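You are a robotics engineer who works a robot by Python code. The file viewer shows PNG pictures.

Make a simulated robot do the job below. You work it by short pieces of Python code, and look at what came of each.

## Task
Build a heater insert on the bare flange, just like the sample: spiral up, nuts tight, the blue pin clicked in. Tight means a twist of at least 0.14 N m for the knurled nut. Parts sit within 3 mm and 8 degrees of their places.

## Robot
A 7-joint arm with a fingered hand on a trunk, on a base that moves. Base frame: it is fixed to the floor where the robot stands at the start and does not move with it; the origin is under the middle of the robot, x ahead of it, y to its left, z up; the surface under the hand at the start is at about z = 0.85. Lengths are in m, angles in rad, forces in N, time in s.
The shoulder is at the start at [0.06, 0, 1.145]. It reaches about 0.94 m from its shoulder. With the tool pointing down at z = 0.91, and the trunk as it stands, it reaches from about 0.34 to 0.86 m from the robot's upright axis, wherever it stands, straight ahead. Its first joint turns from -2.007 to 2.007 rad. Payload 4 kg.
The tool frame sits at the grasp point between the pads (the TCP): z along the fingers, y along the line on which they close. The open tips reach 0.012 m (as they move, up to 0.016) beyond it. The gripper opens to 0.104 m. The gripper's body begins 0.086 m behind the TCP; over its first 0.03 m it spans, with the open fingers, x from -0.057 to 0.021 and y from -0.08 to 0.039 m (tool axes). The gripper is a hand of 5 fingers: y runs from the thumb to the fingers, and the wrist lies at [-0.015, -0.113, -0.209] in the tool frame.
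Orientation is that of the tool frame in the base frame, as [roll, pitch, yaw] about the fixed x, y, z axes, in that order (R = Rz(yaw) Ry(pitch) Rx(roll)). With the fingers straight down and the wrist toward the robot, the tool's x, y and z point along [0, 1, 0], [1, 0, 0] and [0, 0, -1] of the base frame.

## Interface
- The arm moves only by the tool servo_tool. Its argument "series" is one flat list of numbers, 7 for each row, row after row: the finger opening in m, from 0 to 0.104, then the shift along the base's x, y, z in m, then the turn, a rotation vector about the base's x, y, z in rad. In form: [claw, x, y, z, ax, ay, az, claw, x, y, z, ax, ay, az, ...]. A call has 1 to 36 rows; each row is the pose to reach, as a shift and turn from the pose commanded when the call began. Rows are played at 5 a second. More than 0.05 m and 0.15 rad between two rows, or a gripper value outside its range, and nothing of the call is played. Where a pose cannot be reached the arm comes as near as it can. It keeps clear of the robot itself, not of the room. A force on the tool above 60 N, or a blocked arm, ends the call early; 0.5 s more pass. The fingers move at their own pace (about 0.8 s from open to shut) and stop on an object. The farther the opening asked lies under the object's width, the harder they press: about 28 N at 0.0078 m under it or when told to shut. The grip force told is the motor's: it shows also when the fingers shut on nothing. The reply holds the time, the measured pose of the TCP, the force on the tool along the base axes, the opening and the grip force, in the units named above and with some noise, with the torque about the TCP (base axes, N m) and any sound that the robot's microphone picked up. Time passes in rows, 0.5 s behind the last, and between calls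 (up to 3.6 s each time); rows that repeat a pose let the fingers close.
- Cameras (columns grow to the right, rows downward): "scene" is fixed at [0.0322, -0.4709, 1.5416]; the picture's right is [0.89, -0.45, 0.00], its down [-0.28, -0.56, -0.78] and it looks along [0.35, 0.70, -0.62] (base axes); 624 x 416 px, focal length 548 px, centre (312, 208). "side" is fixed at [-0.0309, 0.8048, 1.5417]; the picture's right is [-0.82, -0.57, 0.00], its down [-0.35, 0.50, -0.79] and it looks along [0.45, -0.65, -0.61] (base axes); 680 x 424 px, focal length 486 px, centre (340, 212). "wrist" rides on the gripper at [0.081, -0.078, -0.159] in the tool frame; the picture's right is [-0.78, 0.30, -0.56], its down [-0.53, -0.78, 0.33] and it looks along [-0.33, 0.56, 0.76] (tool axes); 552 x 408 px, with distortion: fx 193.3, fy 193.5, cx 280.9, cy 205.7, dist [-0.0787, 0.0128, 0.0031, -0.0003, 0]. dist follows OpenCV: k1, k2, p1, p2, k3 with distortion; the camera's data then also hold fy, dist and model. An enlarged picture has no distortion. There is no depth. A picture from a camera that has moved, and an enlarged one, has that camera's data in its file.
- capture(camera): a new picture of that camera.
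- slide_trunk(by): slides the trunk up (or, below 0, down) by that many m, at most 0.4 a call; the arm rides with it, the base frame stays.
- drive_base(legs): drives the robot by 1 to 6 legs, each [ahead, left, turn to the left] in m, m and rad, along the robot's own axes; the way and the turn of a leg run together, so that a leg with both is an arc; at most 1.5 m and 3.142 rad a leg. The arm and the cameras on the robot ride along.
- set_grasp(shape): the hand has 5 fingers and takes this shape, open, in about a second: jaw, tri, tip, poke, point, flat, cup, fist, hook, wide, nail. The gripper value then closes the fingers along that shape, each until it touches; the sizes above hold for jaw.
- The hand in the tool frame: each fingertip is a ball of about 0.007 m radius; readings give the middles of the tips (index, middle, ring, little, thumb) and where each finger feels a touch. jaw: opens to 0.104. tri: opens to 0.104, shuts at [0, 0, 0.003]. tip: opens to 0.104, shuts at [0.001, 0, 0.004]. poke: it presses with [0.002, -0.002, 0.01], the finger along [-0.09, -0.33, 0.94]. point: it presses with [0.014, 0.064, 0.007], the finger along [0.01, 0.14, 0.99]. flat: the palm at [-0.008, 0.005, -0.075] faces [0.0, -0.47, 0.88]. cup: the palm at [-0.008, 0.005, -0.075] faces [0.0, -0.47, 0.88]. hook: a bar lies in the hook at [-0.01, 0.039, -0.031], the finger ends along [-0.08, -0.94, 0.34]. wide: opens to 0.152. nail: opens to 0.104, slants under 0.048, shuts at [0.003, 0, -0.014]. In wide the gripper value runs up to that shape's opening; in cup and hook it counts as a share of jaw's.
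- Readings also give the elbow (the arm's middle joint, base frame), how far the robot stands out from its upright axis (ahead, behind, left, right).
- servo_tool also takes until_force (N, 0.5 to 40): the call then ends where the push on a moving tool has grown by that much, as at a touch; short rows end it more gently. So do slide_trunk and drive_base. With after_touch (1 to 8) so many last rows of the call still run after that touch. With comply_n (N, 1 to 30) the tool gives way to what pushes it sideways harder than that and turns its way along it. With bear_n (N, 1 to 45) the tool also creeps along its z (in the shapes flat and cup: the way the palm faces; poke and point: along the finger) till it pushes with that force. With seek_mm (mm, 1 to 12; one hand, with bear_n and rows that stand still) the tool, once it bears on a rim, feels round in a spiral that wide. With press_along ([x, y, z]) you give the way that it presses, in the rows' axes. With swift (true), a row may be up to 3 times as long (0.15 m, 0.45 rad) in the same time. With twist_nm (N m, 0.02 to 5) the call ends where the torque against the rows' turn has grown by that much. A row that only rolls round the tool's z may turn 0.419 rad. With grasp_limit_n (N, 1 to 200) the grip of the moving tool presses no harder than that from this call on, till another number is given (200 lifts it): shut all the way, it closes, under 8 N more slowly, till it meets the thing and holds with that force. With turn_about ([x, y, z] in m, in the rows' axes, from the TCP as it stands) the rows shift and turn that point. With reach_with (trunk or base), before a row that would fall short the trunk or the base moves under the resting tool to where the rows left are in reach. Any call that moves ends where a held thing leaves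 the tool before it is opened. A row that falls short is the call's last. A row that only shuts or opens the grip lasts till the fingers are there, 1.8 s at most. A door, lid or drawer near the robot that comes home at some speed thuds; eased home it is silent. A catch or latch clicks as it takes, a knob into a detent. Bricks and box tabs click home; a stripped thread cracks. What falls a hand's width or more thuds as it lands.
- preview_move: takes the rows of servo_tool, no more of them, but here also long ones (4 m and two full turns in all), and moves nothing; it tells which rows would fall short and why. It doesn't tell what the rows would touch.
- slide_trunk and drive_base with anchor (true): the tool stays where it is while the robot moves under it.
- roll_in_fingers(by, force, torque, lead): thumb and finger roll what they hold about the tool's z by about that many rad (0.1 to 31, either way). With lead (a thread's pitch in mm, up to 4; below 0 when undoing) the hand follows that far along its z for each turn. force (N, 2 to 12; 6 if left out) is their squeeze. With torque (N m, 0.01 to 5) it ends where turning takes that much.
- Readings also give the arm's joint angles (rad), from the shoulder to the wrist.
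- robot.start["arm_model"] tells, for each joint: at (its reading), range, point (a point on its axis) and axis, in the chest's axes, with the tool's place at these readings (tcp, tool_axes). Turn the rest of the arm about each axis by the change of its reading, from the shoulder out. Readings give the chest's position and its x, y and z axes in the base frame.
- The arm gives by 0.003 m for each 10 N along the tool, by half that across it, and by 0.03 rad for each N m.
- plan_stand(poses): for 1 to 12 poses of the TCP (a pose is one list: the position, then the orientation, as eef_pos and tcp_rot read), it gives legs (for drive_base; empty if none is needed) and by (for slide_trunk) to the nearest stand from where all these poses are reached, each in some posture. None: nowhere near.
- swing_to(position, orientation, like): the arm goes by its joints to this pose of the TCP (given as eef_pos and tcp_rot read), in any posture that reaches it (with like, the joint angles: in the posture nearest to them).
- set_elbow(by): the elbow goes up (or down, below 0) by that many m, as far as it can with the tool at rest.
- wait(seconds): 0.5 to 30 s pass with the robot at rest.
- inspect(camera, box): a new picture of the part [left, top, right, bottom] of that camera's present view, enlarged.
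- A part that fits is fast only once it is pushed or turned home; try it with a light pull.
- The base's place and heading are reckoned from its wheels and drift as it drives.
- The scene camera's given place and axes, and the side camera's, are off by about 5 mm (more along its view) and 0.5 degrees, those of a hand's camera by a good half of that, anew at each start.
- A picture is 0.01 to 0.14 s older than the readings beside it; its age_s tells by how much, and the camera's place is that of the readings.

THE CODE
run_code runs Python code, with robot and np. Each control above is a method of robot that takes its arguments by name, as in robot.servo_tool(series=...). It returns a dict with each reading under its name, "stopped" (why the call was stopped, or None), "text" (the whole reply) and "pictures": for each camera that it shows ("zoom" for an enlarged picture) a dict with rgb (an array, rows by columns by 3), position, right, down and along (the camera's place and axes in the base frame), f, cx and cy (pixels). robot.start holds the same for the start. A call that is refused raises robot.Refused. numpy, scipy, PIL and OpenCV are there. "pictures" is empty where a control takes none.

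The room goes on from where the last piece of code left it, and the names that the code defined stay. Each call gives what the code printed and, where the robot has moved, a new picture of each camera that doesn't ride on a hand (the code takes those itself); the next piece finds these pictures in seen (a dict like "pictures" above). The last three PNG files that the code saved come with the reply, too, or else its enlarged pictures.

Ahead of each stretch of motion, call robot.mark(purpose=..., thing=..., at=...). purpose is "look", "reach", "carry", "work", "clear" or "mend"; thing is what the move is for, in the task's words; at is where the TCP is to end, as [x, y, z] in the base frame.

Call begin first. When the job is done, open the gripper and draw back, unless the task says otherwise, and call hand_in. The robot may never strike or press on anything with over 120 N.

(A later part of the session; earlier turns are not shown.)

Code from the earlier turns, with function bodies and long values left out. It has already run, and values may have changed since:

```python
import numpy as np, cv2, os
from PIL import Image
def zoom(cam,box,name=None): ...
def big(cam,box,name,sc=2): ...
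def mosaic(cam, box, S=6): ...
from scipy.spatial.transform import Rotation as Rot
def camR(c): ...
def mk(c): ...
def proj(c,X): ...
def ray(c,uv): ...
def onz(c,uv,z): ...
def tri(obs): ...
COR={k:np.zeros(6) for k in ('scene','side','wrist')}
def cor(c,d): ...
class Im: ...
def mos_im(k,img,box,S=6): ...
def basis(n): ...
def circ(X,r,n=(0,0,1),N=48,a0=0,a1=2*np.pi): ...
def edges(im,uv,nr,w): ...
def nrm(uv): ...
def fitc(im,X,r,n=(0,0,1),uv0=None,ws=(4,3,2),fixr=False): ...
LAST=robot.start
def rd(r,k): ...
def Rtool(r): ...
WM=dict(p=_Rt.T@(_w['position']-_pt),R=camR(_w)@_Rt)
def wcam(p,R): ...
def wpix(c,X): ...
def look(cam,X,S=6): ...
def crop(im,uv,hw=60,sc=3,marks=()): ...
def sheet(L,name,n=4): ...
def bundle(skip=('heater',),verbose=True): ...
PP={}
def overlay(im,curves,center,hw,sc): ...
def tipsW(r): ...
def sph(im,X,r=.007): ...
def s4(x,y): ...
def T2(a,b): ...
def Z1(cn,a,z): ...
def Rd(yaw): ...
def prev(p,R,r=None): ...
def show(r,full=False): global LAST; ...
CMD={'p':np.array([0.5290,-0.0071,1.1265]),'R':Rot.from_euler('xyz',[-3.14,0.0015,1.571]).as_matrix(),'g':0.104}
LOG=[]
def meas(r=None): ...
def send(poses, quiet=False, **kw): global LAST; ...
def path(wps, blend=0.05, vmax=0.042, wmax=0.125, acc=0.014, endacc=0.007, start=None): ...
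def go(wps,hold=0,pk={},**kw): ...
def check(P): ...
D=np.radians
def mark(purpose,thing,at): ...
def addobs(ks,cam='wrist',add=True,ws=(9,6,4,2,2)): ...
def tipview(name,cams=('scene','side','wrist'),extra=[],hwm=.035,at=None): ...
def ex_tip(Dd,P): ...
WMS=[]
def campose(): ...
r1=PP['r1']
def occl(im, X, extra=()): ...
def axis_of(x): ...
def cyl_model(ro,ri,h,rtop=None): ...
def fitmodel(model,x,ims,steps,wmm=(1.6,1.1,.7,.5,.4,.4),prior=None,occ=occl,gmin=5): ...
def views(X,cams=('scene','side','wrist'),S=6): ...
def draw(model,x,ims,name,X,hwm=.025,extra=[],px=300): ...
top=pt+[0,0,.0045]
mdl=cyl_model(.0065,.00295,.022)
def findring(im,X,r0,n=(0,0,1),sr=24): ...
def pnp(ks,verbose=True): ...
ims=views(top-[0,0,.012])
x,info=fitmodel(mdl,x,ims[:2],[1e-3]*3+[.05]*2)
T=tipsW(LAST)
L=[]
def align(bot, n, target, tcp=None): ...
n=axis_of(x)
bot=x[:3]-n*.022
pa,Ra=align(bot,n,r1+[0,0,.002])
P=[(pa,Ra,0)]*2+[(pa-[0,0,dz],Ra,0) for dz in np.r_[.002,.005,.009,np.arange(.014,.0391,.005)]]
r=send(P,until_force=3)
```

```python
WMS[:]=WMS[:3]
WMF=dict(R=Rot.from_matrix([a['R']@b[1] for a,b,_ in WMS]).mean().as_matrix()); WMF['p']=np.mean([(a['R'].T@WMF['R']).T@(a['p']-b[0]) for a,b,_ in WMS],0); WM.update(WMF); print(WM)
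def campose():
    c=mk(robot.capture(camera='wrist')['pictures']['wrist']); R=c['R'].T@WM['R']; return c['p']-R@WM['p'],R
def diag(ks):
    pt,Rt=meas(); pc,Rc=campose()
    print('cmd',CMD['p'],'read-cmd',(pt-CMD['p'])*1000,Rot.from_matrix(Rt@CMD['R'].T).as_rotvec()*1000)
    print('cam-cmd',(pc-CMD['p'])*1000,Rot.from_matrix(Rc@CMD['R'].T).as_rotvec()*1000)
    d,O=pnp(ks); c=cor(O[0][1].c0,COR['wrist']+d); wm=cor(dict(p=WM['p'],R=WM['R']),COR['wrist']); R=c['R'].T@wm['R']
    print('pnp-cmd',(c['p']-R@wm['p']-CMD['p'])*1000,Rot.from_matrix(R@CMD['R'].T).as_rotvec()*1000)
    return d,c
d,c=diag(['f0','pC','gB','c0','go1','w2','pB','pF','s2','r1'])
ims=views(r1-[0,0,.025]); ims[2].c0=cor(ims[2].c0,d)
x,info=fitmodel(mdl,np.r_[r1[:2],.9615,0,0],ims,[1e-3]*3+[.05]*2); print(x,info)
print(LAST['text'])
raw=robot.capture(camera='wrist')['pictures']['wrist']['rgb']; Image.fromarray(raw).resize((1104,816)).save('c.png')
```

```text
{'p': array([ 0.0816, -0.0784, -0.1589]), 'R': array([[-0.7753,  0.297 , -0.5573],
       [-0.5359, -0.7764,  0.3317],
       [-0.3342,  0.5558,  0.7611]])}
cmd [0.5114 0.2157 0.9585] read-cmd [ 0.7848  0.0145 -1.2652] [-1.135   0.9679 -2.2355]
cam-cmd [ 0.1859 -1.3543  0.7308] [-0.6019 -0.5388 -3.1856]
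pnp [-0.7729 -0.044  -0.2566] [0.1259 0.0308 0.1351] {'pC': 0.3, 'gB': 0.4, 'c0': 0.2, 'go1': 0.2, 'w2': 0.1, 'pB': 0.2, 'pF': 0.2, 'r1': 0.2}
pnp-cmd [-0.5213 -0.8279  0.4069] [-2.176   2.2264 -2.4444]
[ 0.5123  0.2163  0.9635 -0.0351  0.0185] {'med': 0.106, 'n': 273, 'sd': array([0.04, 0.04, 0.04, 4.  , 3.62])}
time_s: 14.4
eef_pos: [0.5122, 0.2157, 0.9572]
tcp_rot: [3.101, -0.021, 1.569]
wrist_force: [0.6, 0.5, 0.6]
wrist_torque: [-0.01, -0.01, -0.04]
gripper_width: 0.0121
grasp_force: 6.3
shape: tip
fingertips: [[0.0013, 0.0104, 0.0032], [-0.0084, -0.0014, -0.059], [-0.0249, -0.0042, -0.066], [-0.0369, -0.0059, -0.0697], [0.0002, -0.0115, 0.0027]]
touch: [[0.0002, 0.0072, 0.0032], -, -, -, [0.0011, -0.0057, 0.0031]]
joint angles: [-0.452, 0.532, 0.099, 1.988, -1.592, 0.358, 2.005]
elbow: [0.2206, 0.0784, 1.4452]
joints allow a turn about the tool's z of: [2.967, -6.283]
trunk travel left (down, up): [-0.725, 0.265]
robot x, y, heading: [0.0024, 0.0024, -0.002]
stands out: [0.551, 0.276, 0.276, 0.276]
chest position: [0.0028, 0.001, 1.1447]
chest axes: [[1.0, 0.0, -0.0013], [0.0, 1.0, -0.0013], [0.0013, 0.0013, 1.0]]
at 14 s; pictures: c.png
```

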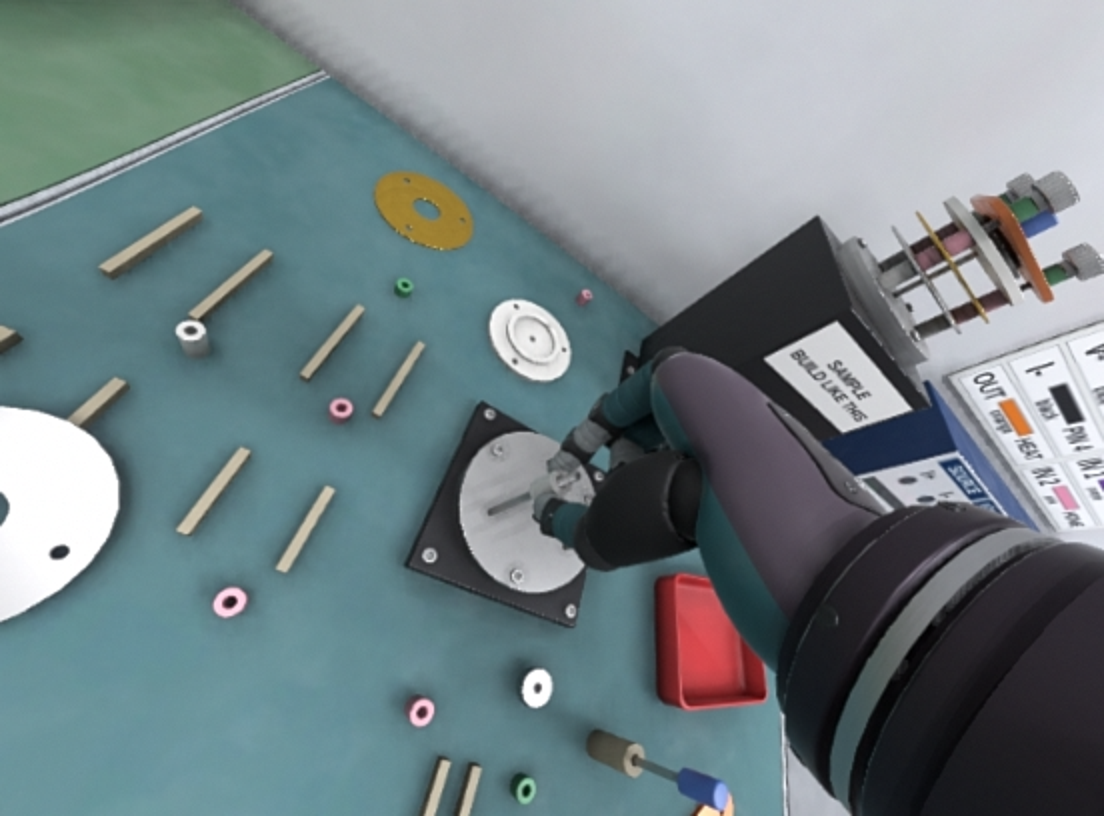

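```python
def Rt_(yaw,tx=0,ty=0):
    # yaw (deg) about base z, then lean about the tool's own x and y (deg)
    return Rd(D(yaw))@Rot.from_rotvec([D(tx),D(ty),0]).as_matrix()
def release(thing,g=0.028):
    mark('clear',thing,CMD['p']); return send([(CMD['p'],CMD['R'],g)])
def pick(thing,X,zt,R,g=0.028,zc=1.012,via=(),F=6,close=True,zapp=0.035):
    p0=CMD['p']; tgt=np.r_[X[:2],zt]
    wps=[([p0[0],p0[1],max(zc,p0[2])],None,g)]+list(via)+[(tgt+[0,0,zapp+.03],R,g),(tgt,R,g)]
    P=path(wps,blend=[.015]+[.04]*len(via)+[.04])
    t=check(P)
    if 'every row' not in t: print(t); return None
    mark('reach',thing,tgt)
    if close: P+=[(P[-1][0],R,g),(P[-1][0],R,0.0),(P[-1][0],R,0.0)]
    return send(P,grasp_limit_n=F)
release('white spacer')
w=PP['w2']
r=pick('white spacer',w,0.8688,Rt_(0,-2),via=[([0.517,0.28,1.012],Rt_(0,-2),None)])
tipview('a.png')
im=look('scene',r1-[0,0,.07]); Image.fromarray(im.rgb).save('b.png')
```

```text
time_s: 15.8 | eef_pos: [0.5121, 0.2158, 0.9573] | tcp_rot: [3.101, -0.023, 1.57] | wrist_force: [-0.1, 0.2, 0.4] | mean force: [0.2, -0.39, 0.11] | wrist_torque: [-0.02, -0.06, -0.01] | gripper_width: 0.0287 | grasp_force: 0.0 | fingertips: [[0.0002, 0.0207, 0.004], [-0.0081, -0.0042, -0.048], [-0.0258, -0.0087, -0.0572], [-0.0363, -0.0081, -0.0623], [-0.0001, -0.0219, 0.0033]] | joints allow a turn about the tool's z of: [2.967, -6.283]
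time_s: 20.6 | eef_pos: [0.5223, 0.4177, 0.8677] | tcp_rot: [3.105, -0.002, 1.567] | wrist_force: [-0.1, 0.4, 0.0] | mean force: [-0.01, -0.06, 0.18] | wrist_torque: [-0.01, 0.0, -0.02] | gripper_width: 0.0079 | grasp_force: 5.6 | fingertips: [[0.0014, 0.011, 0.004], [-0.0077, -0.0027, -0.0536], [-0.0244, -0.007, -0.0635], [-0.0353, -0.0079, -0.0677], [0.0003, -0.012, 0.0034]] | touch: [[0.0004, 0.0057, 0.0041], -, -, -, [0.0007, -0.0058, 0.0031]] | joints allow a turn about the tool's z of: [1.571, -2.793]
at 21 s; pictures: scene, side, a.png, b.png
```

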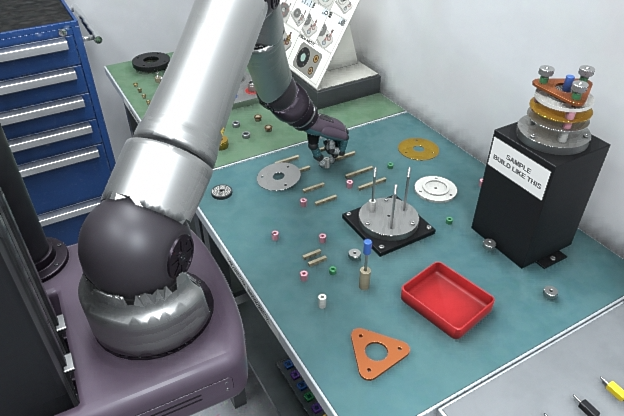

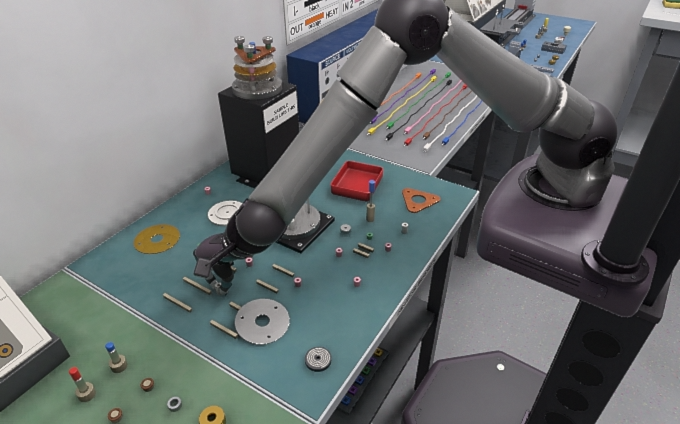

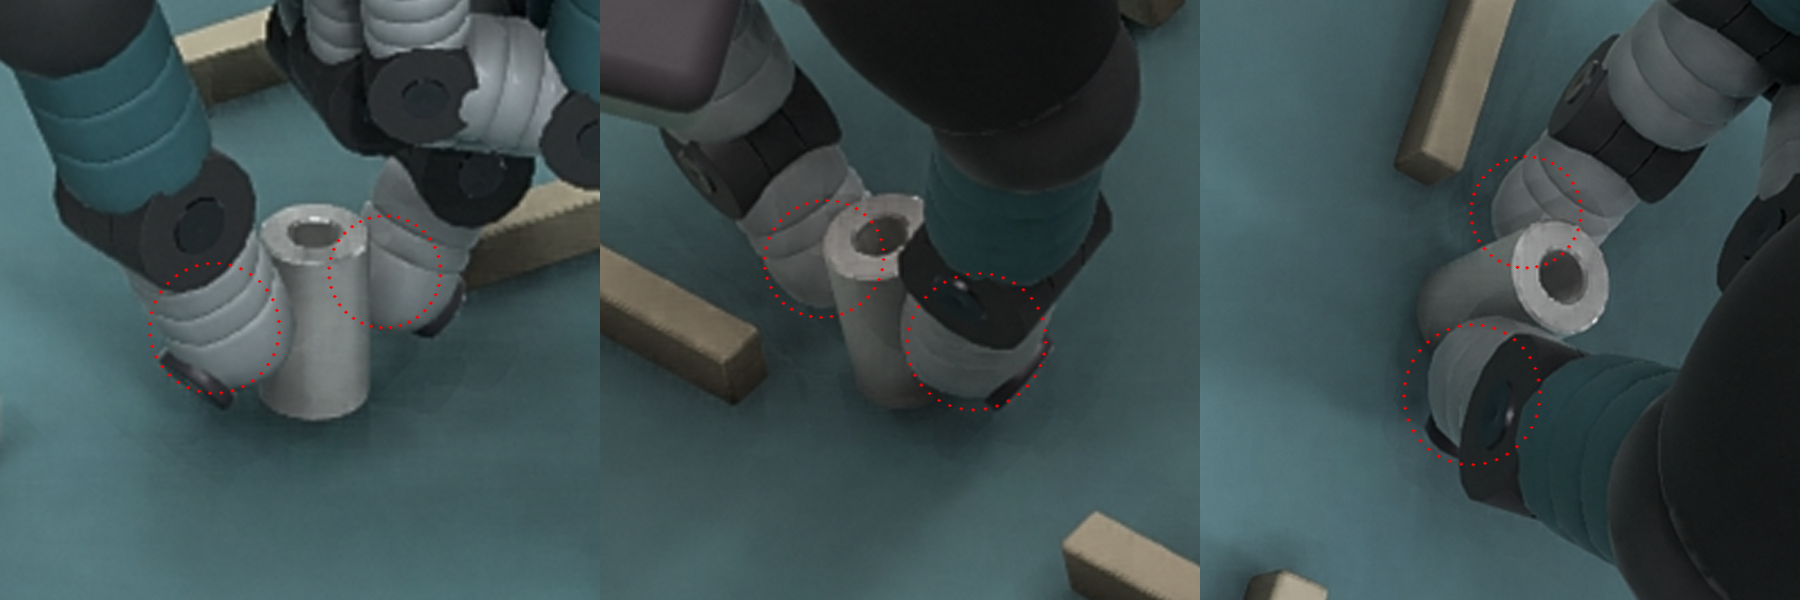

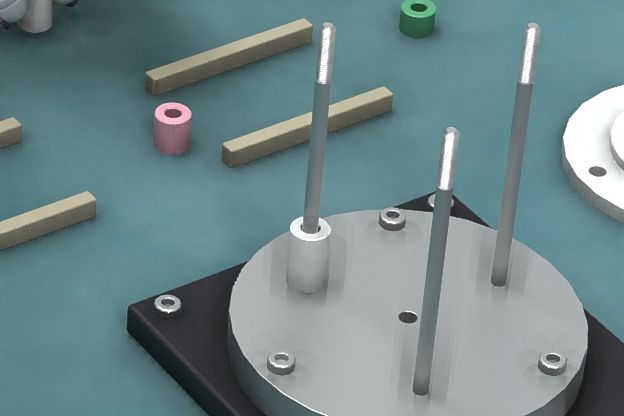

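```python
LM=['f0','pC','gB','c0','go1','go2','pB','pF','s2','pD','nA','gC','gA']
def score(model,x,ims):
    s=0
    for im in ims:
        c=im.c; X,Tg=model(x,im); uv=proj(c,X); t=proj(c,X+Tg*1e-4)-uv; t/=np.linalg.norm(t,axis=1)[:,None]; nr=np.c_[t[:,1],-t[:,0]]
        g=np.linalg.norm(im.samp(uv+nr*1.3)-im.samp(uv-nr*1.3),axis=-1); s+=np.sqrt(np.minimum(g,60))[~occl(im,X)].sum()
    return s
def coarse(model,x,ims,rng=(3,3,2),st=0.75):
    # translation search; projected edges are shifted rigidly
    G=np.array([(a,b,c) for a in np.arange(-rng[0],rng[0]+.01,st) for b in np.arange(-rng[1],rng[1]+.01,st) for c in np.arange(-rng[2],rng[2]+.01,st)])*1e-3
    tot=np.zeros(len(G))
    for im in ims:
        c=im.c; X,Tg=model(x,im); m=~occl(im,X); X=X[m];Tg=Tg[m]
        if len(X)<5: continue
        uv=proj(c,X); t=proj(c,X+Tg*1e-4)-uv; t/=np.linalg.norm(t,axis=1)[:,None]; nr=np.c_[t[:,1],-t[:,0]]
        k=c['f']/((X.mean(0)-c['p'])@c['R'][2])*1e-3; h=max(1.3,.5*st*k)
        U=uv[None]+(proj(c,X.mean(0)+G)-proj(c,X.mean(0)))[:,None]
        tot+=np.sqrt(np.minimum(np.linalg.norm(im.samp(U+nr*h)-im.samp(U-nr*h),axis=-1),60)).sum(1)
    x=np.array(x,float); x[:3]+=G[tot.argmax()]; return x
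def wviews(X,lm=None,S=6):
    ims=views(X,S=S)
    if ims[-1].name=='wrist':
        d,O=pnp(lm or LM,verbose=False)
        if len(O)>=4: ims[-1].c0=cor(ims[-1].c0,d)
        else: print('pnp failed',len(O)); ims=ims[:-1]
    return ims
def measure_cyl(h,dtop,target,ro=.0065,ri=.00295,name='a.png',rtop=None):
    pt,Rt=meas(); top=pt+[0.001,0,dtop]; m=cyl_model(ro,ri,h,rtop)
    ims=wviews(top-[0,0,h/2]); x0=coarse(m,np.r_[top,0,0],ims)
    best=None
    for tl in ((0,0),(.07,0),(-.07,0),(0,.07),(0,-.07)):
        x,info=fitmodel(m,np.r_[x0[:3],tl],ims,[1e-3]*3+[.05]*2,wmm=(1.1,.7,.5,.4,.4)); sc=score(m,x,ims)
        if best is None or sc>best[0]: best=(sc,x,info)
    _,x,info=best; n=axis_of(x); bot=x[:3]-n*h
    print('bottom-target mm',np.round((bot-target)*1000,2),'tilt deg',np.round(np.degrees(x[3:]),1),info)
    draw(m,x,ims,name,top-[0,0,h/2],extra=[circ(target,.00146,N=10)],px=250)
    return bot,n
def hover(thing,rod,dbot,R,via=(),zc=1.016,gap=.0045,zend=None):
    p0=CMD['p']; tgt=np.r_[rod[:2]-[.0008,0],rod[2]+gap+dbot]
    wps=[(p0+[0,0,.05],None,0)]+list(via)+[(np.r_[tgt[:2],zc],R,0),(tgt,R,0)]
    P=path(wps,blend=[.035]+[.04]*len(via)+[.012]); t=check(P)
    if 'every row' not in t: print(t); return None
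    mark('carry',thing,np.r_[rod[:2],zend or rod[2]-.022]); return send(P+[P[-1]])
def insert(bot,n,rod,below=.022,F=3,maxtilt=.12):
    pa,Ra=align(bot,n,np.r_[rod[:2],min(bot[2],rod[2]+.002)])
    tot=pa[2]-(rod[2]-below)
    P=[(pa,Ra,0)]*2+[(pa-[0,0,dz],Ra,0) for dz in np.r_[.003,.007,np.linspace(.012,tot,int(np.ceil((tot-.012)/.005))+1)]]
    r=send(P,until_force=F); print('stopped:',r['stopped']); return r
r2=PP['r2']
r=hover('white spacer',r2,.0185,Rt_(0,-2),via=[([0.552,0.29,1.016],None,0)])
bot,n=measure_cyl(.022,.004,r2)
```

```text
time_s: 23.6 | eef_pos: [0.5679, 0.1849, 0.9992] | tcp_rot: [3.105, -0.002, 1.567] | wrist_force: [-0.2, 0.1, 0.4] | wrist_torque: [0.01, -0.01, 0.05] | gripper_width: 0.0079 | grasp_force: 6.3 | fingertips: [[0.0014, 0.011, 0.004], [-0.008, -0.0025, -0.0581], [-0.0251, -0.004, -0.066], [-0.0372, -0.0047, -0.0699], [0.0003, -0.012, 0.0034]] | touch: [[-0.0003, 0.0061, 0.0039], -, -, -, [0.0001, -0.0069, 0.0032]] | joints allow a turn about the tool's z of: [2.618, -3.665]
bottom-target mm [ 0.23 -2.2   6.96] tilt deg [-0.9  1.5] {'med': 0.087, 'n': 279, 'sd': array([0.05, 0.04, 0.05, 4.17, 3.57])}
at 24 s; pictures: scene, side, a.png
```

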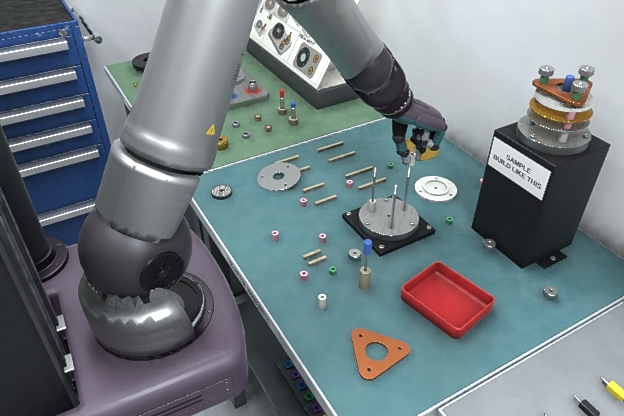

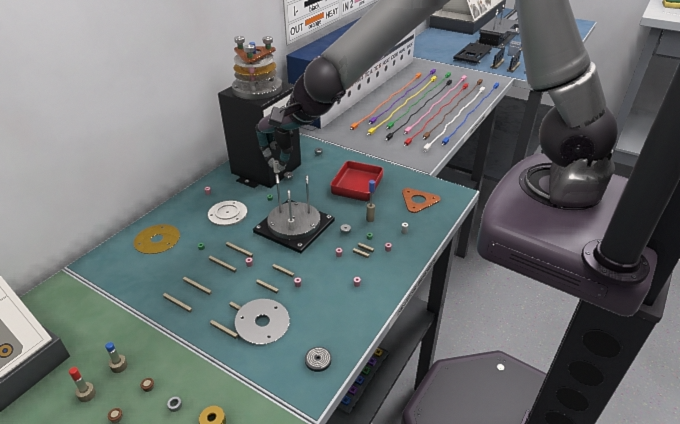

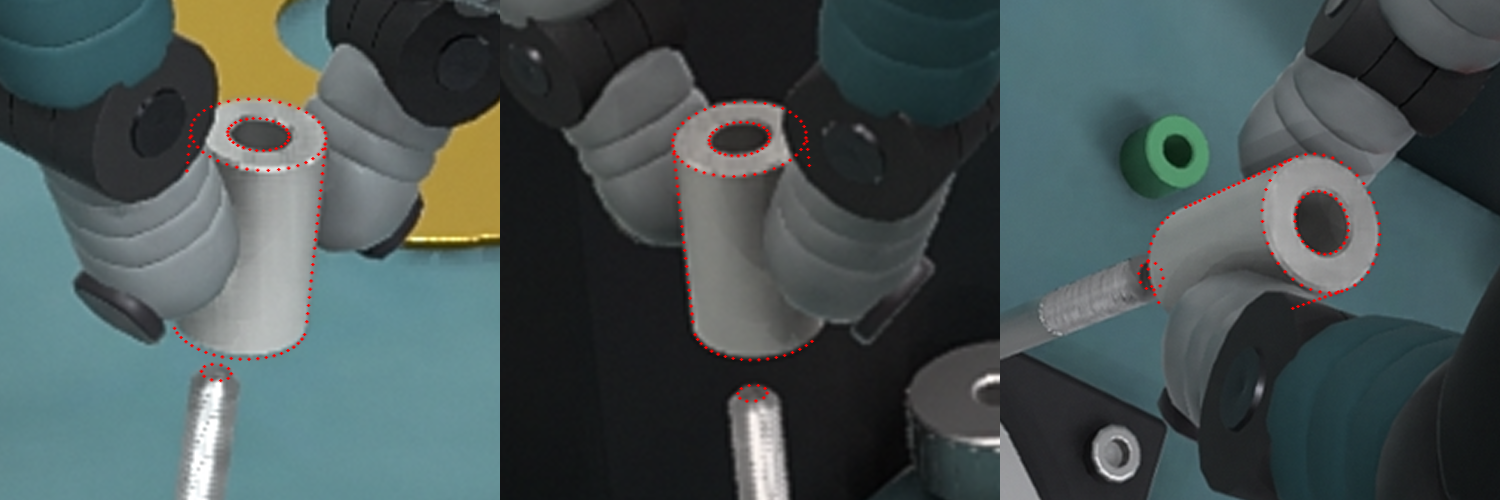

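```python
def step(bot,n,target):
    pa,Ra=align(bot,n,target); r=send([(pa,Ra,CMD['g'])]*2,quiet=True)
    print('read-cmd',np.round((meas()[0]-CMD['p'])*1000,1),np.round(Rot.from_matrix(meas()[1]@CMD['R'].T).as_rotvec()*1000,1),r['joint angles']); return r
print(LAST['joint angles'])
step(bot,n,r2+[0,0,.002])
bot,n=measure_cyl(.022,.005,r2)
```

```text
[-0.253, 0.518, 0.199, 1.838, -1.196, 0.368, 1.454]
read-cmd [ 0.4 -2.3 -0.6] [-1.1  1.5 -1.6] [-0.232, 0.532, 0.215, 1.831, -1.168, 0.349, 1.429]
bottom-target mm [-0.24  0.35  1.03] tilt deg [ 0.5 -0.6] {'med': 0.086, 'n': 272, 'sd': array([0.04, 0.04, 0.04, 4.41, 4.02])}
at 25 s; pictures: scene, side, a.png
```

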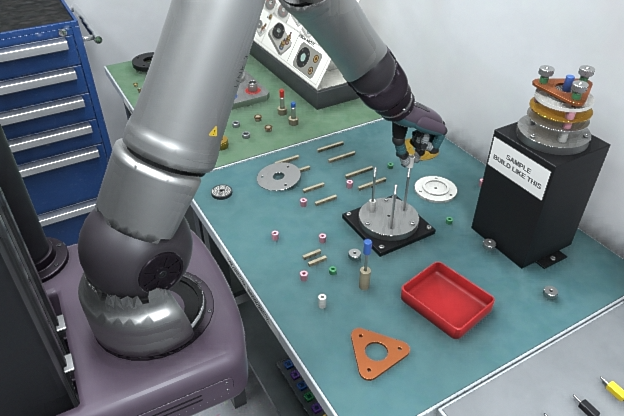

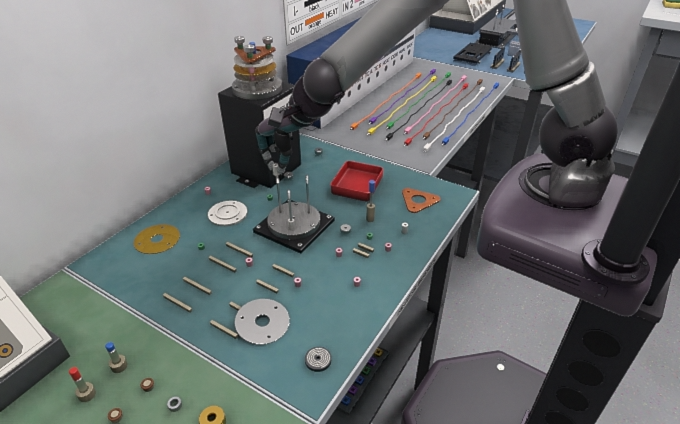

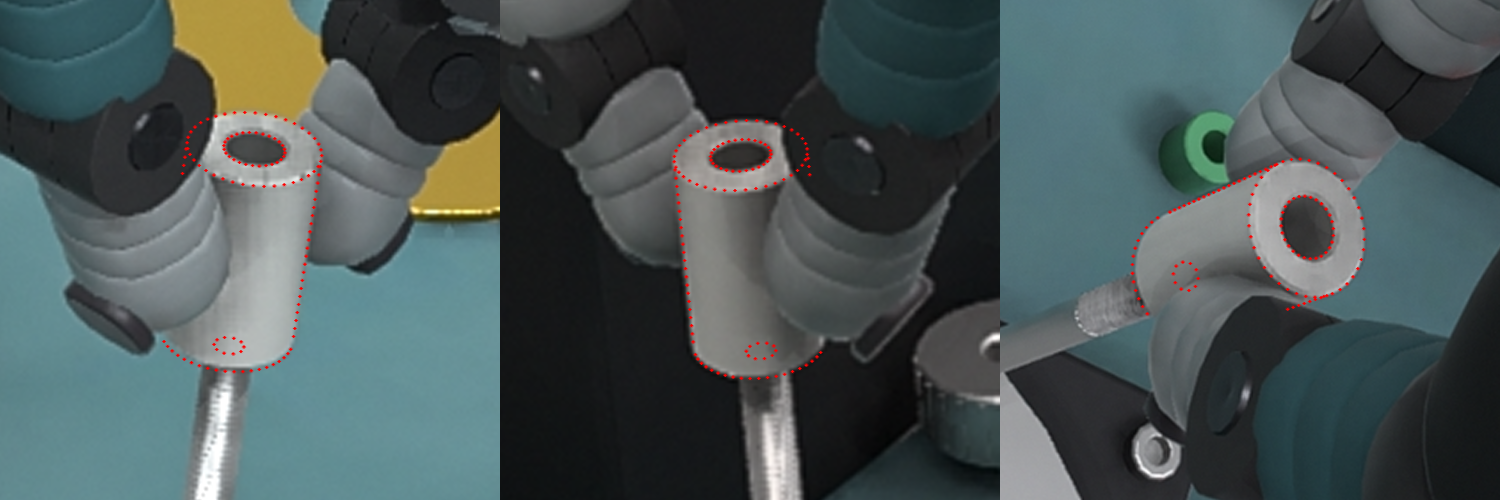

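```python
r=insert(bot,n,r2)
if not r['stopped']:
    release('white spacer')
    w=PP['w3']
    r=pick('white spacer',w,0.8688,Rt_(0,-2),via=[([0.36,0.10,1.012],Rt_(0,-2),None)])
    print(r['joint angles'])
tipview('a.png')
im=look('scene',r1-[0,0,.07]); Image.fromarray(im.rgb).save('b.png')
```

```text
time_s: 27.0 | eef_pos: [0.5685, 0.1879, 0.9713] | tcp_rot: [3.111, -0.018, 1.569] | wrist_force: [-0.7, -1.2, -0.9] | wrist_torque: [-0.01, -0.02, 0.01] | gripper_width: 0.0078 | grasp_force: 6.1 | fingertips: [[0.0014, 0.011, 0.004], [-0.008, -0.0025, -0.0581], [-0.0251, -0.004, -0.066], [-0.0372, -0.0047, -0.0699], [0.0003, -0.012, 0.0034]] | touch: [[-0.0003, 0.0051, 0.0037], -, -, -, [-0.0001, -0.0054, 0.0031]] | joints allow a turn about the tool's z of: [2.793, -3.665] | stopped in row 9: the force on the tool changed by as much as was asked; the commanded pose now lies on the row's line, as far along as the tool got
stopped: stopped in row 9: the force on the tool changed by as much as was asked; the commanded pose now lies on the row's line, as far along as the tool got
at 27 s; pictures: scene, side, a.png, b.png
```

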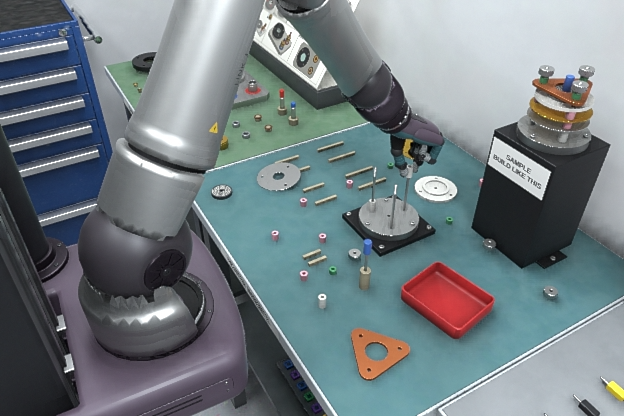

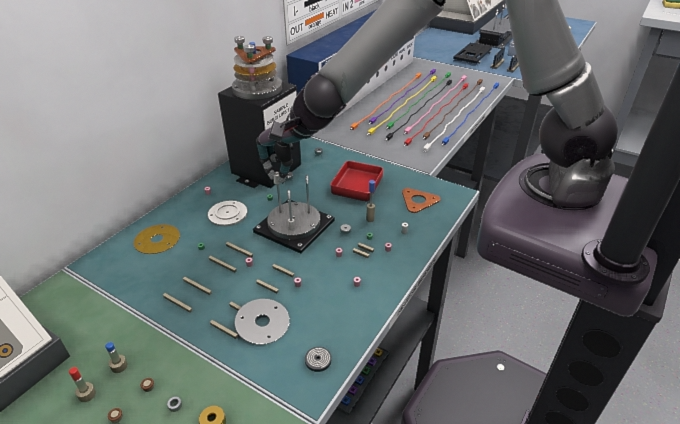

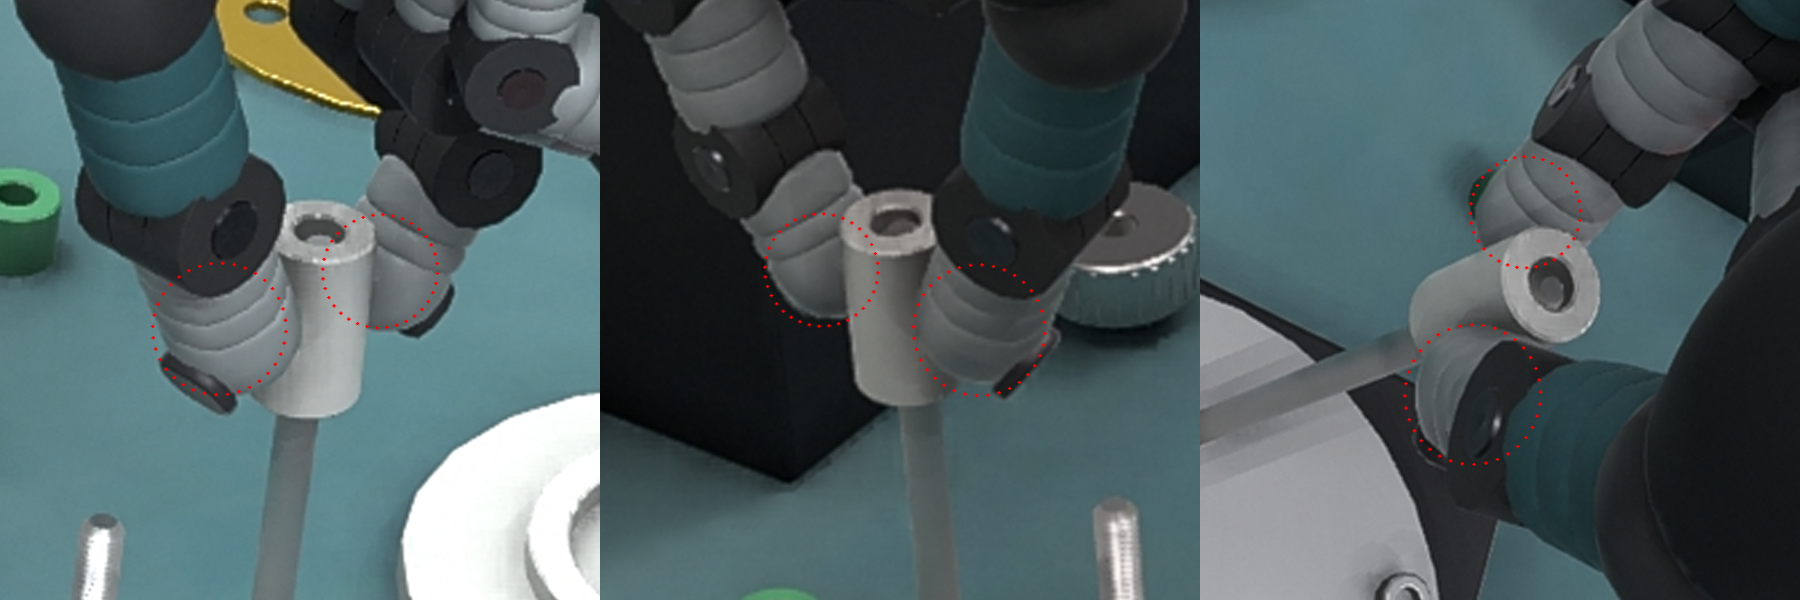

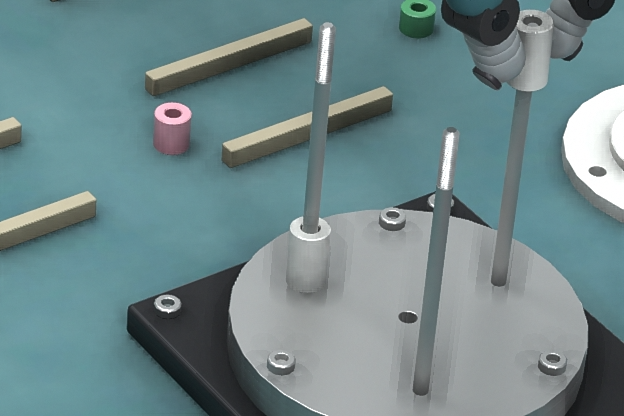

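```python
import re
_p,_R,_r=LOG[-2]; zz=CMD['p'][2]; CMD['p'],CMD['R']=_p.copy(),_R.copy()
pa,Ra=align(bot,n,np.r_[r2[:2],bot[2]],tcp=meas(_r)[0]); CMD['p'],CMD['R']=np.r_[pa[:2],zz],Ra; print(CMD['p'])
def send(poses,quiet=False,**kw):
    rows=[]
    for p,R,g in poses: rows+=[float(g)]+[float(a) for a in np.array(p)-CMD['p']]+[float(a) for a in Rot.from_matrix(R@CMD['R'].T).as_rotvec()]
    r=robot.servo_tool(series=rows,**kw)
    global LAST; LAST=r
    if not quiet: show(r)
    p,R,g=poses[-1]; m=re.search(r'row (\d+)',r['stopped'] or '')
    if r['stopped'] and m and "on the row's line" in r['stopped']:
        i=int(m.group(1))-1; allp=[(CMD['p'],CMD['R'],CMD['g'])]+list(poses); a,b=np.array(allp[i][0]),np.array(allp[i+1][0]); d=b-a
        t=((meas(r)[0]-a)@d)/(d@d) if d@d>1e-10 else 1
        CMD['p'],CMD['R'],CMD['g']=a+t*d,allp[i+1][1],allp[i+1][2]
    elif r['stopped'] or any(k in kw for k in('comply_n','seek_mm')):
        CMD['p'],CMD['R']=meas(r); CMD['g']=g
        if np.linalg.norm(Rot.from_matrix(R@CMD['R'].T).as_rotvec())<0.01: CMD['R']=R
    elif 'bear_n' in kw:
        ax=np.array(kw.get('press_along',R[:,2]),float); p=np.array(p,float); CMD['p'],CMD['R'],CMD['g']=p+ax*((meas(r)[0]-p)@ax+0.0003*kw['bear_n']),R,g
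    else: CMD['p'],CMD['R'],CMD['g']=np.array(p,float),R,g
    LOG.append((CMD['p'].copy(),CMD['R'].copy(),r))
    return r
p0=CMD['p'].copy()
r=send([(p0+[0,-.0012,-dz],CMD['R'],0) for dz in (.004,.009,.014,.017)],until_force=6)
release('white spacer')
w=PP['w3']
r=pick('white spacer',w,0.8688,Rt_(0,-2),via=[([0.36,0.10,1.012],Rt_(0,-2),None)])
print(r['joint angles'],meas()[0]-CMD['p'])
tipview('a.png')
im=look('scene',r1-[0,0,.07]); Image.fromarray(im.rgb).save('b.png')
```

```text
[0.5678 0.1886 0.9713]
time_s: 28.2 | eef_pos: [0.5678, 0.1863, 0.9549] | tcp_rot: [3.111, -0.018, 1.569] | wrist_force: [-0.4, 1.5, 0.7] | wrist_torque: [0.01, -0.02, -0.03] | gripper_width: 0.0064 | grasp_force: 6.2 | fingertips: [[0.0014, 0.011, 0.004], [-0.008, -0.0025, -0.0581], [-0.0251, -0.004, -0.066], [-0.0372, -0.0047, -0.0699], [0.0, -0.011, 0.0032]] | touch: [[0.0004, 0.0074, 0.0045], -, -, -, [0.0009, -0.0057, 0.0025]] | joints allow a turn about the tool's z of: [2.793, -6.283]
time_s: 29.8 | eef_pos: [0.5676, 0.1862, 0.9547] | tcp_rot: [3.111, -0.018, 1.569] | wrist_force: [-0.4, 0.8, 1.2] | mean force: [-0.2, 0.26, -0.19] | wrist_torque: [0.01, 0.01, 0.01] | gripper_width: 0.0261 | grasp_force: 0.1 | fingertips: [[0.0001, 0.0222, 0.0053], [-0.0087, -0.0038, -0.0473], [-0.0254, -0.0063, -0.056], [-0.0354, -0.0079, -0.062], [-0.0009, -0.0219, 0.0027]] | joints allow a turn about the tool's z of: [2.793, -6.283]
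would fall short: row 10, 11, 12, 13, 14, 15 (row 10: joint 4 at its end (1 is at the shoulder); short by 0.005 m and 0.0 rad; another posture of the arm reaches the last pose; with reach_with the robot looks for a place from which the rows are in reach)
Traceback (most recent call last):
  File "code30", line 29, in <module>
    print(r['joint angles'],meas()[0]-CMD['p'])
          ~^^^^^^^^^^^^^^^^
TypeError: 'NoneType' object is not subscriptable
at 30 s; pictures: scene, side
```

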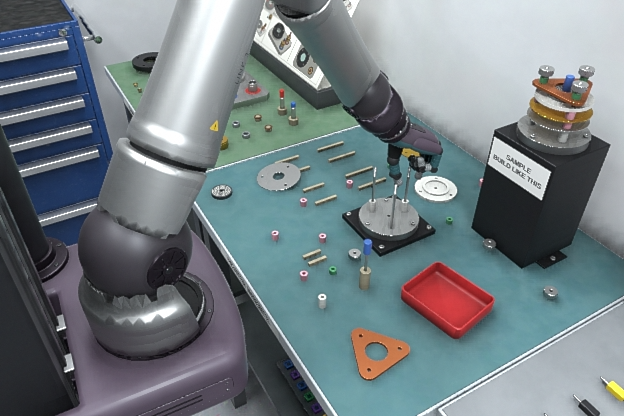

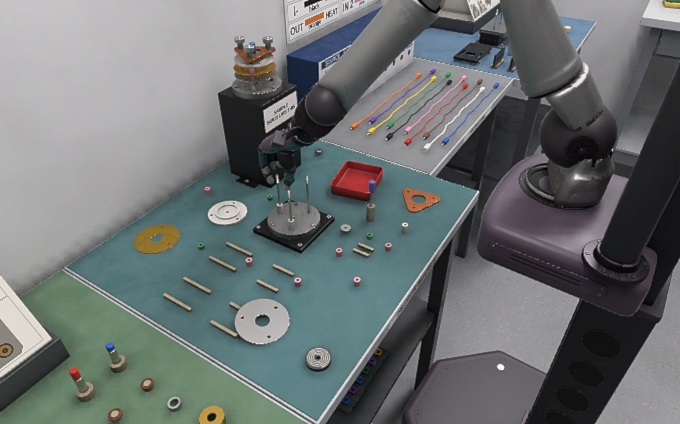

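```python
w=PP['w3']
r=pick('white spacer',w,0.8688,Rt_(-35,-2),via=[([0.37,0.105,1.012],Rt_(-30,-2),None)])
if r:
    print(r['joint angles'],meas()[0]-CMD['p'])
    tipview('a.png')
im=look('scene',r1-[0,0,.07]); Image.fromarray(im.rgb).save('b.png')
```

```text
time_s: 35.1 | eef_pos: [0.3243, 0.0645, 0.8689] | tcp_rot: [3.105, 0.004, 0.961] | wrist_force: [-1.0, -0.1, 0.2] | mean force: [0.04, 0.0, -0.23] | wrist_torque: [0.01, 0.0, 0.0] | gripper_width: 0.0099 | grasp_force: 5.8 | fingertips: [[0.0006, 0.0091, 0.0044], [-0.0075, -0.0027, -0.0556], [-0.0247, -0.0073, -0.0624], [-0.0365, -0.0069, -0.0679], [-0.0003, -0.0142, 0.0029]] | touch: [[-0.0003, 0.0045, 0.0029], -, -, -, [0.0009, -0.0076, 0.0033]] | joints allow a turn about the tool's z of: [0.175, -0.698]
[-0.005, 0.792, 0.641, 2.534, -1.936, 1.115, 2.998] [0.0004 0.0006 0.0001]
at 35 s; pictures: scene, side, a.png, b.png
```

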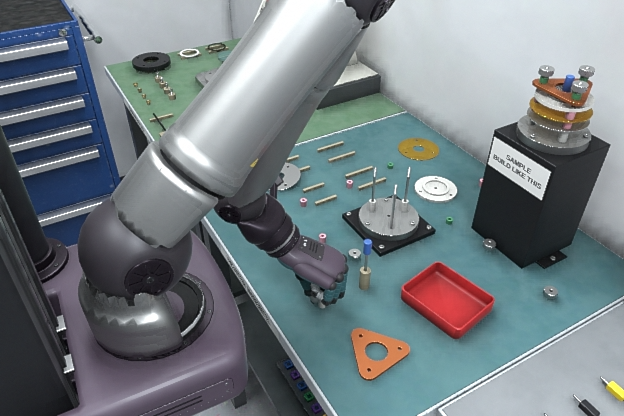

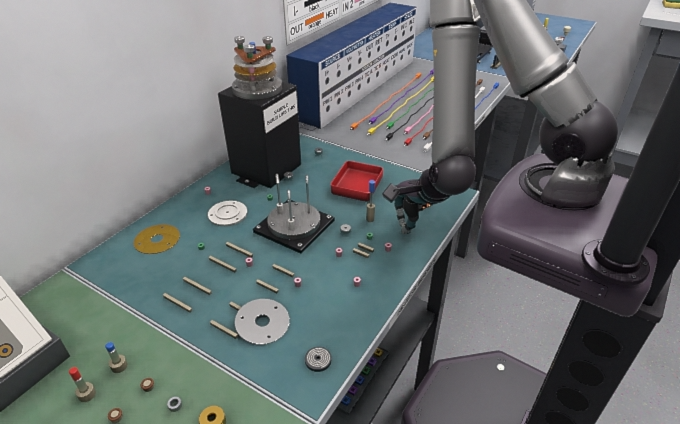

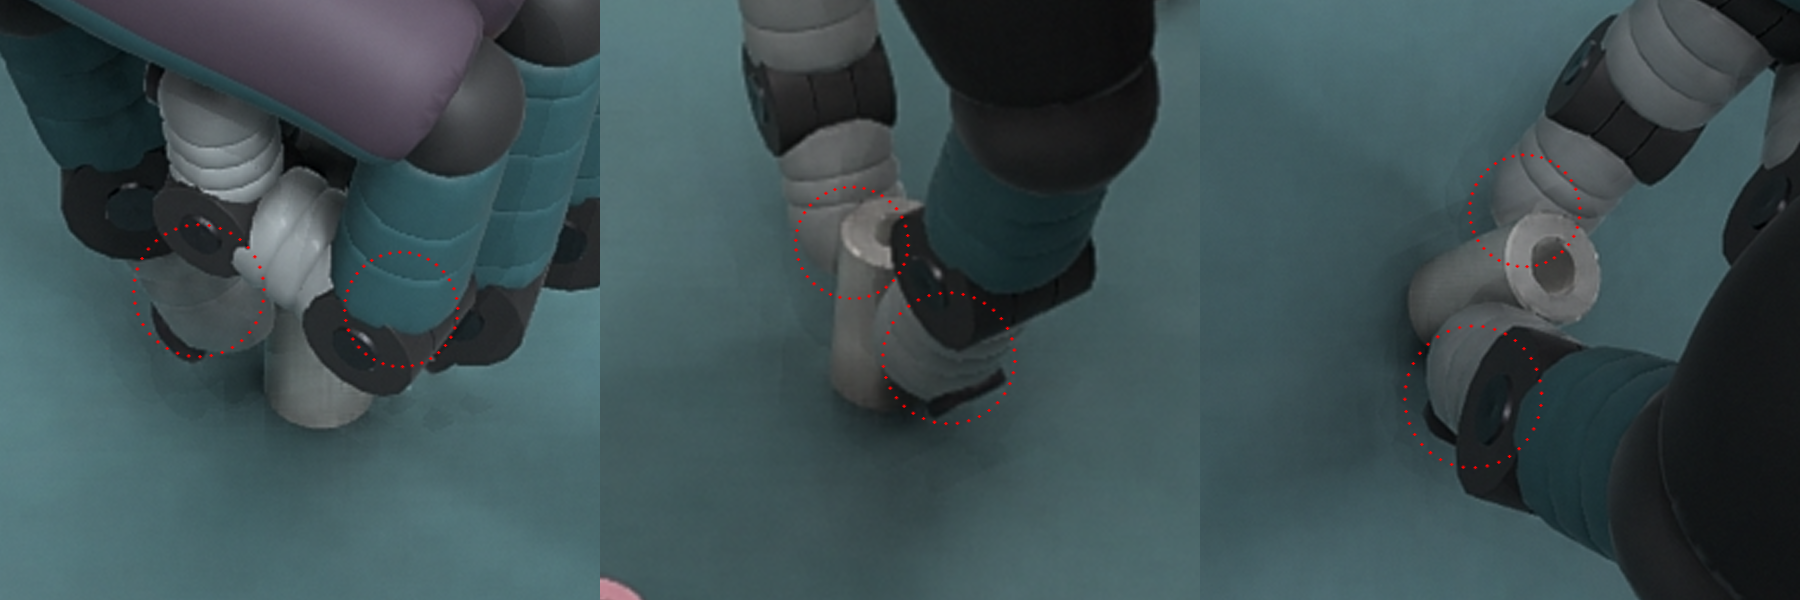

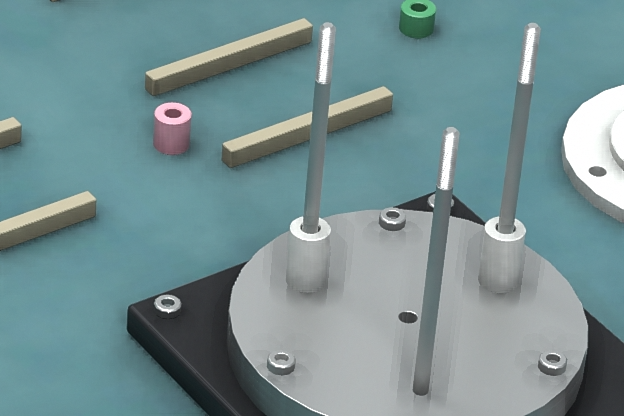

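```python
r3=PP['r3']
r=hover('white spacer',r3,.0185,Rt_(0,-2),via=[([0.355,0.115,1.005],Rt_(-25,-2),0)])
if r:
    print(r['joint angles'],meas()[0]-CMD['p'])
    bot,n=measure_cyl(.022,.004,r3)
```

```text
time_s: 38.0 | eef_pos: [0.5154, 0.1517, 0.9998] | tcp_rot: [3.106, -0.001, 1.573] | wrist_force: [-0.1, -0.5, -0.2] | wrist_torque: [0.01, -0.01, 0.0] | gripper_width: 0.0095 | grasp_force: 6.3 | fingertips: [[0.0006, 0.0091, 0.0044], [-0.0087, -0.0017, -0.0599], [-0.0251, -0.0037, -0.0666], [-0.0374, -0.0052, -0.0717], [-0.0003, -0.0142, 0.0029]] | touch: [[0.0002, 0.0039, 0.003], -, -, -, [0.0011, -0.0088, 0.0028]] | joints allow a turn about the tool's z of: [3.142, -0.349]
[0.279, 0.508, 0.796, 2.047, -1.585, 0.553, 1.7] [ 0.0002 -0.0016  0.0002]
bottom-target mm [-2.53 -1.71  4.12] tilt deg [-0.2  0.8] {'med': 0.082, 'n': 288, 'sd': array([0.04, 0.04, 0.04, 4.08, 3.81])}
at 38 s; pictures: scene, side, a.png
```

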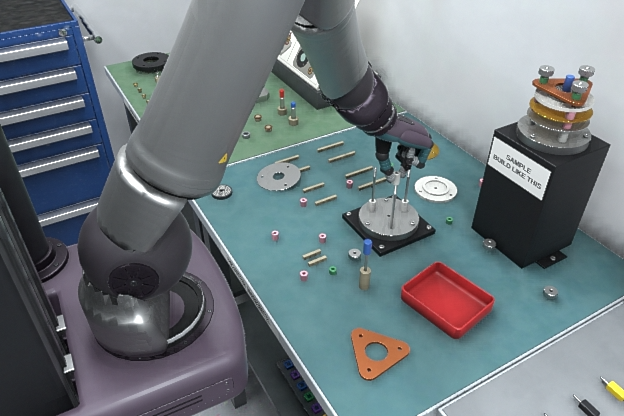

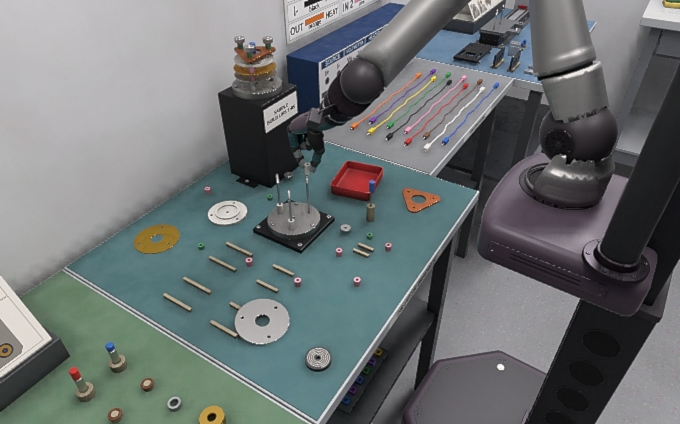

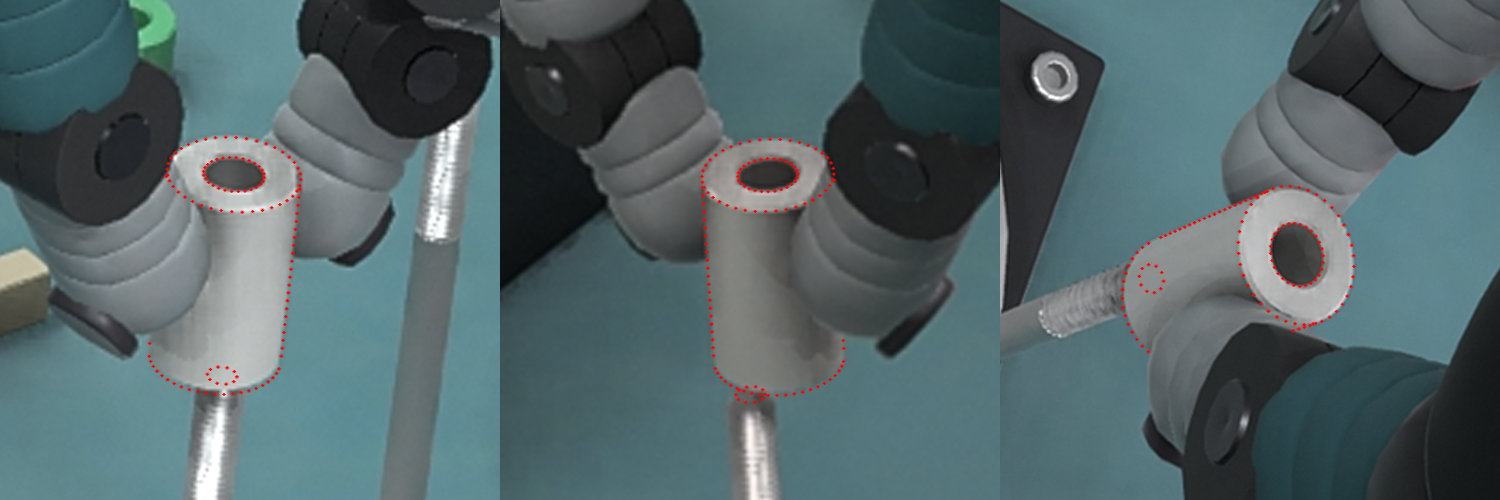

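```python
r=insert(bot,n,r3,F=5)
if meas()[0][2]<0.975: release('white spacer')
im=look('scene',r1-[0,0,.07]); Image.fromarray(im.rgb).save('b.png')
L=[]
Q=np.array([PP[k] for k in('s1','s2','s3')]); SX=Q.mean(0); SN=np.cross(Q[1]-Q[0],Q[2]-Q[0]); SN*=np.sign(SN[2])/np.linalg.norm(SN); print(Q,SX,SN,np.degrees(np.arccos(SN[2])))
for cn in('scene','side','wrist'):
    im=look(cn,SX,S=5)
    if im is not None: L.append(im.rgb)
sheet(L,'a.png',2)
```

```text
time_s: 40.9 | eef_pos: [0.5172, 0.1536, 0.9548] | tcp_rot: [3.106, -0.016, 1.572] | wrist_force: [-0.3, 0.6, -0.7] | wrist_torque: [-0.01, 0.01, -0.01] | gripper_width: 0.0095 | grasp_force: 5.2 | fingertips: [[0.0006, 0.0091, 0.0044], [-0.0087, -0.0017, -0.0599], [-0.0251, -0.0037, -0.0666], [-0.0374, -0.0052, -0.0717], [-0.0003, -0.0142, 0.0029]] | touch: [[0.0003, 0.0047, 0.0028], -, -, -, [0.0014, -0.0079, 0.0032]] | joints allow a turn about the tool's z of: [3.316, -6.283]
stopped: None
time_s: 42.5 | eef_pos: [0.5176, 0.1534, 0.9551] | tcp_rot: [3.108, -0.017, 1.572] | wrist_force: [-0.4, 0.5, -0.2] | mean force: [-0.03, -0.08, -0.28] | wrist_torque: [0.0, -0.02, 0.01] | gripper_width: 0.0298 | grasp_force: 0.1 | fingertips: [[0.0005, 0.0216, 0.003], [-0.009, -0.0052, -0.0487], [-0.0249, -0.0082, -0.0564], [-0.0358, -0.0083, -0.0629], [-0.0009, -0.0219, 0.0029]] | joints allow a turn about the tool's z of: [3.316, -6.283]
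[[0.3787 0.4432 0.8545]
 [0.4404 0.4429 0.8622]
 [0.4092 0.3891 0.8581]] [0.4094 0.4251 0.8583] [-0.1236 -0.005   0.9923] 7.1029483515062575
at 42 s; pictures: scene, side, b.png, a.png
```

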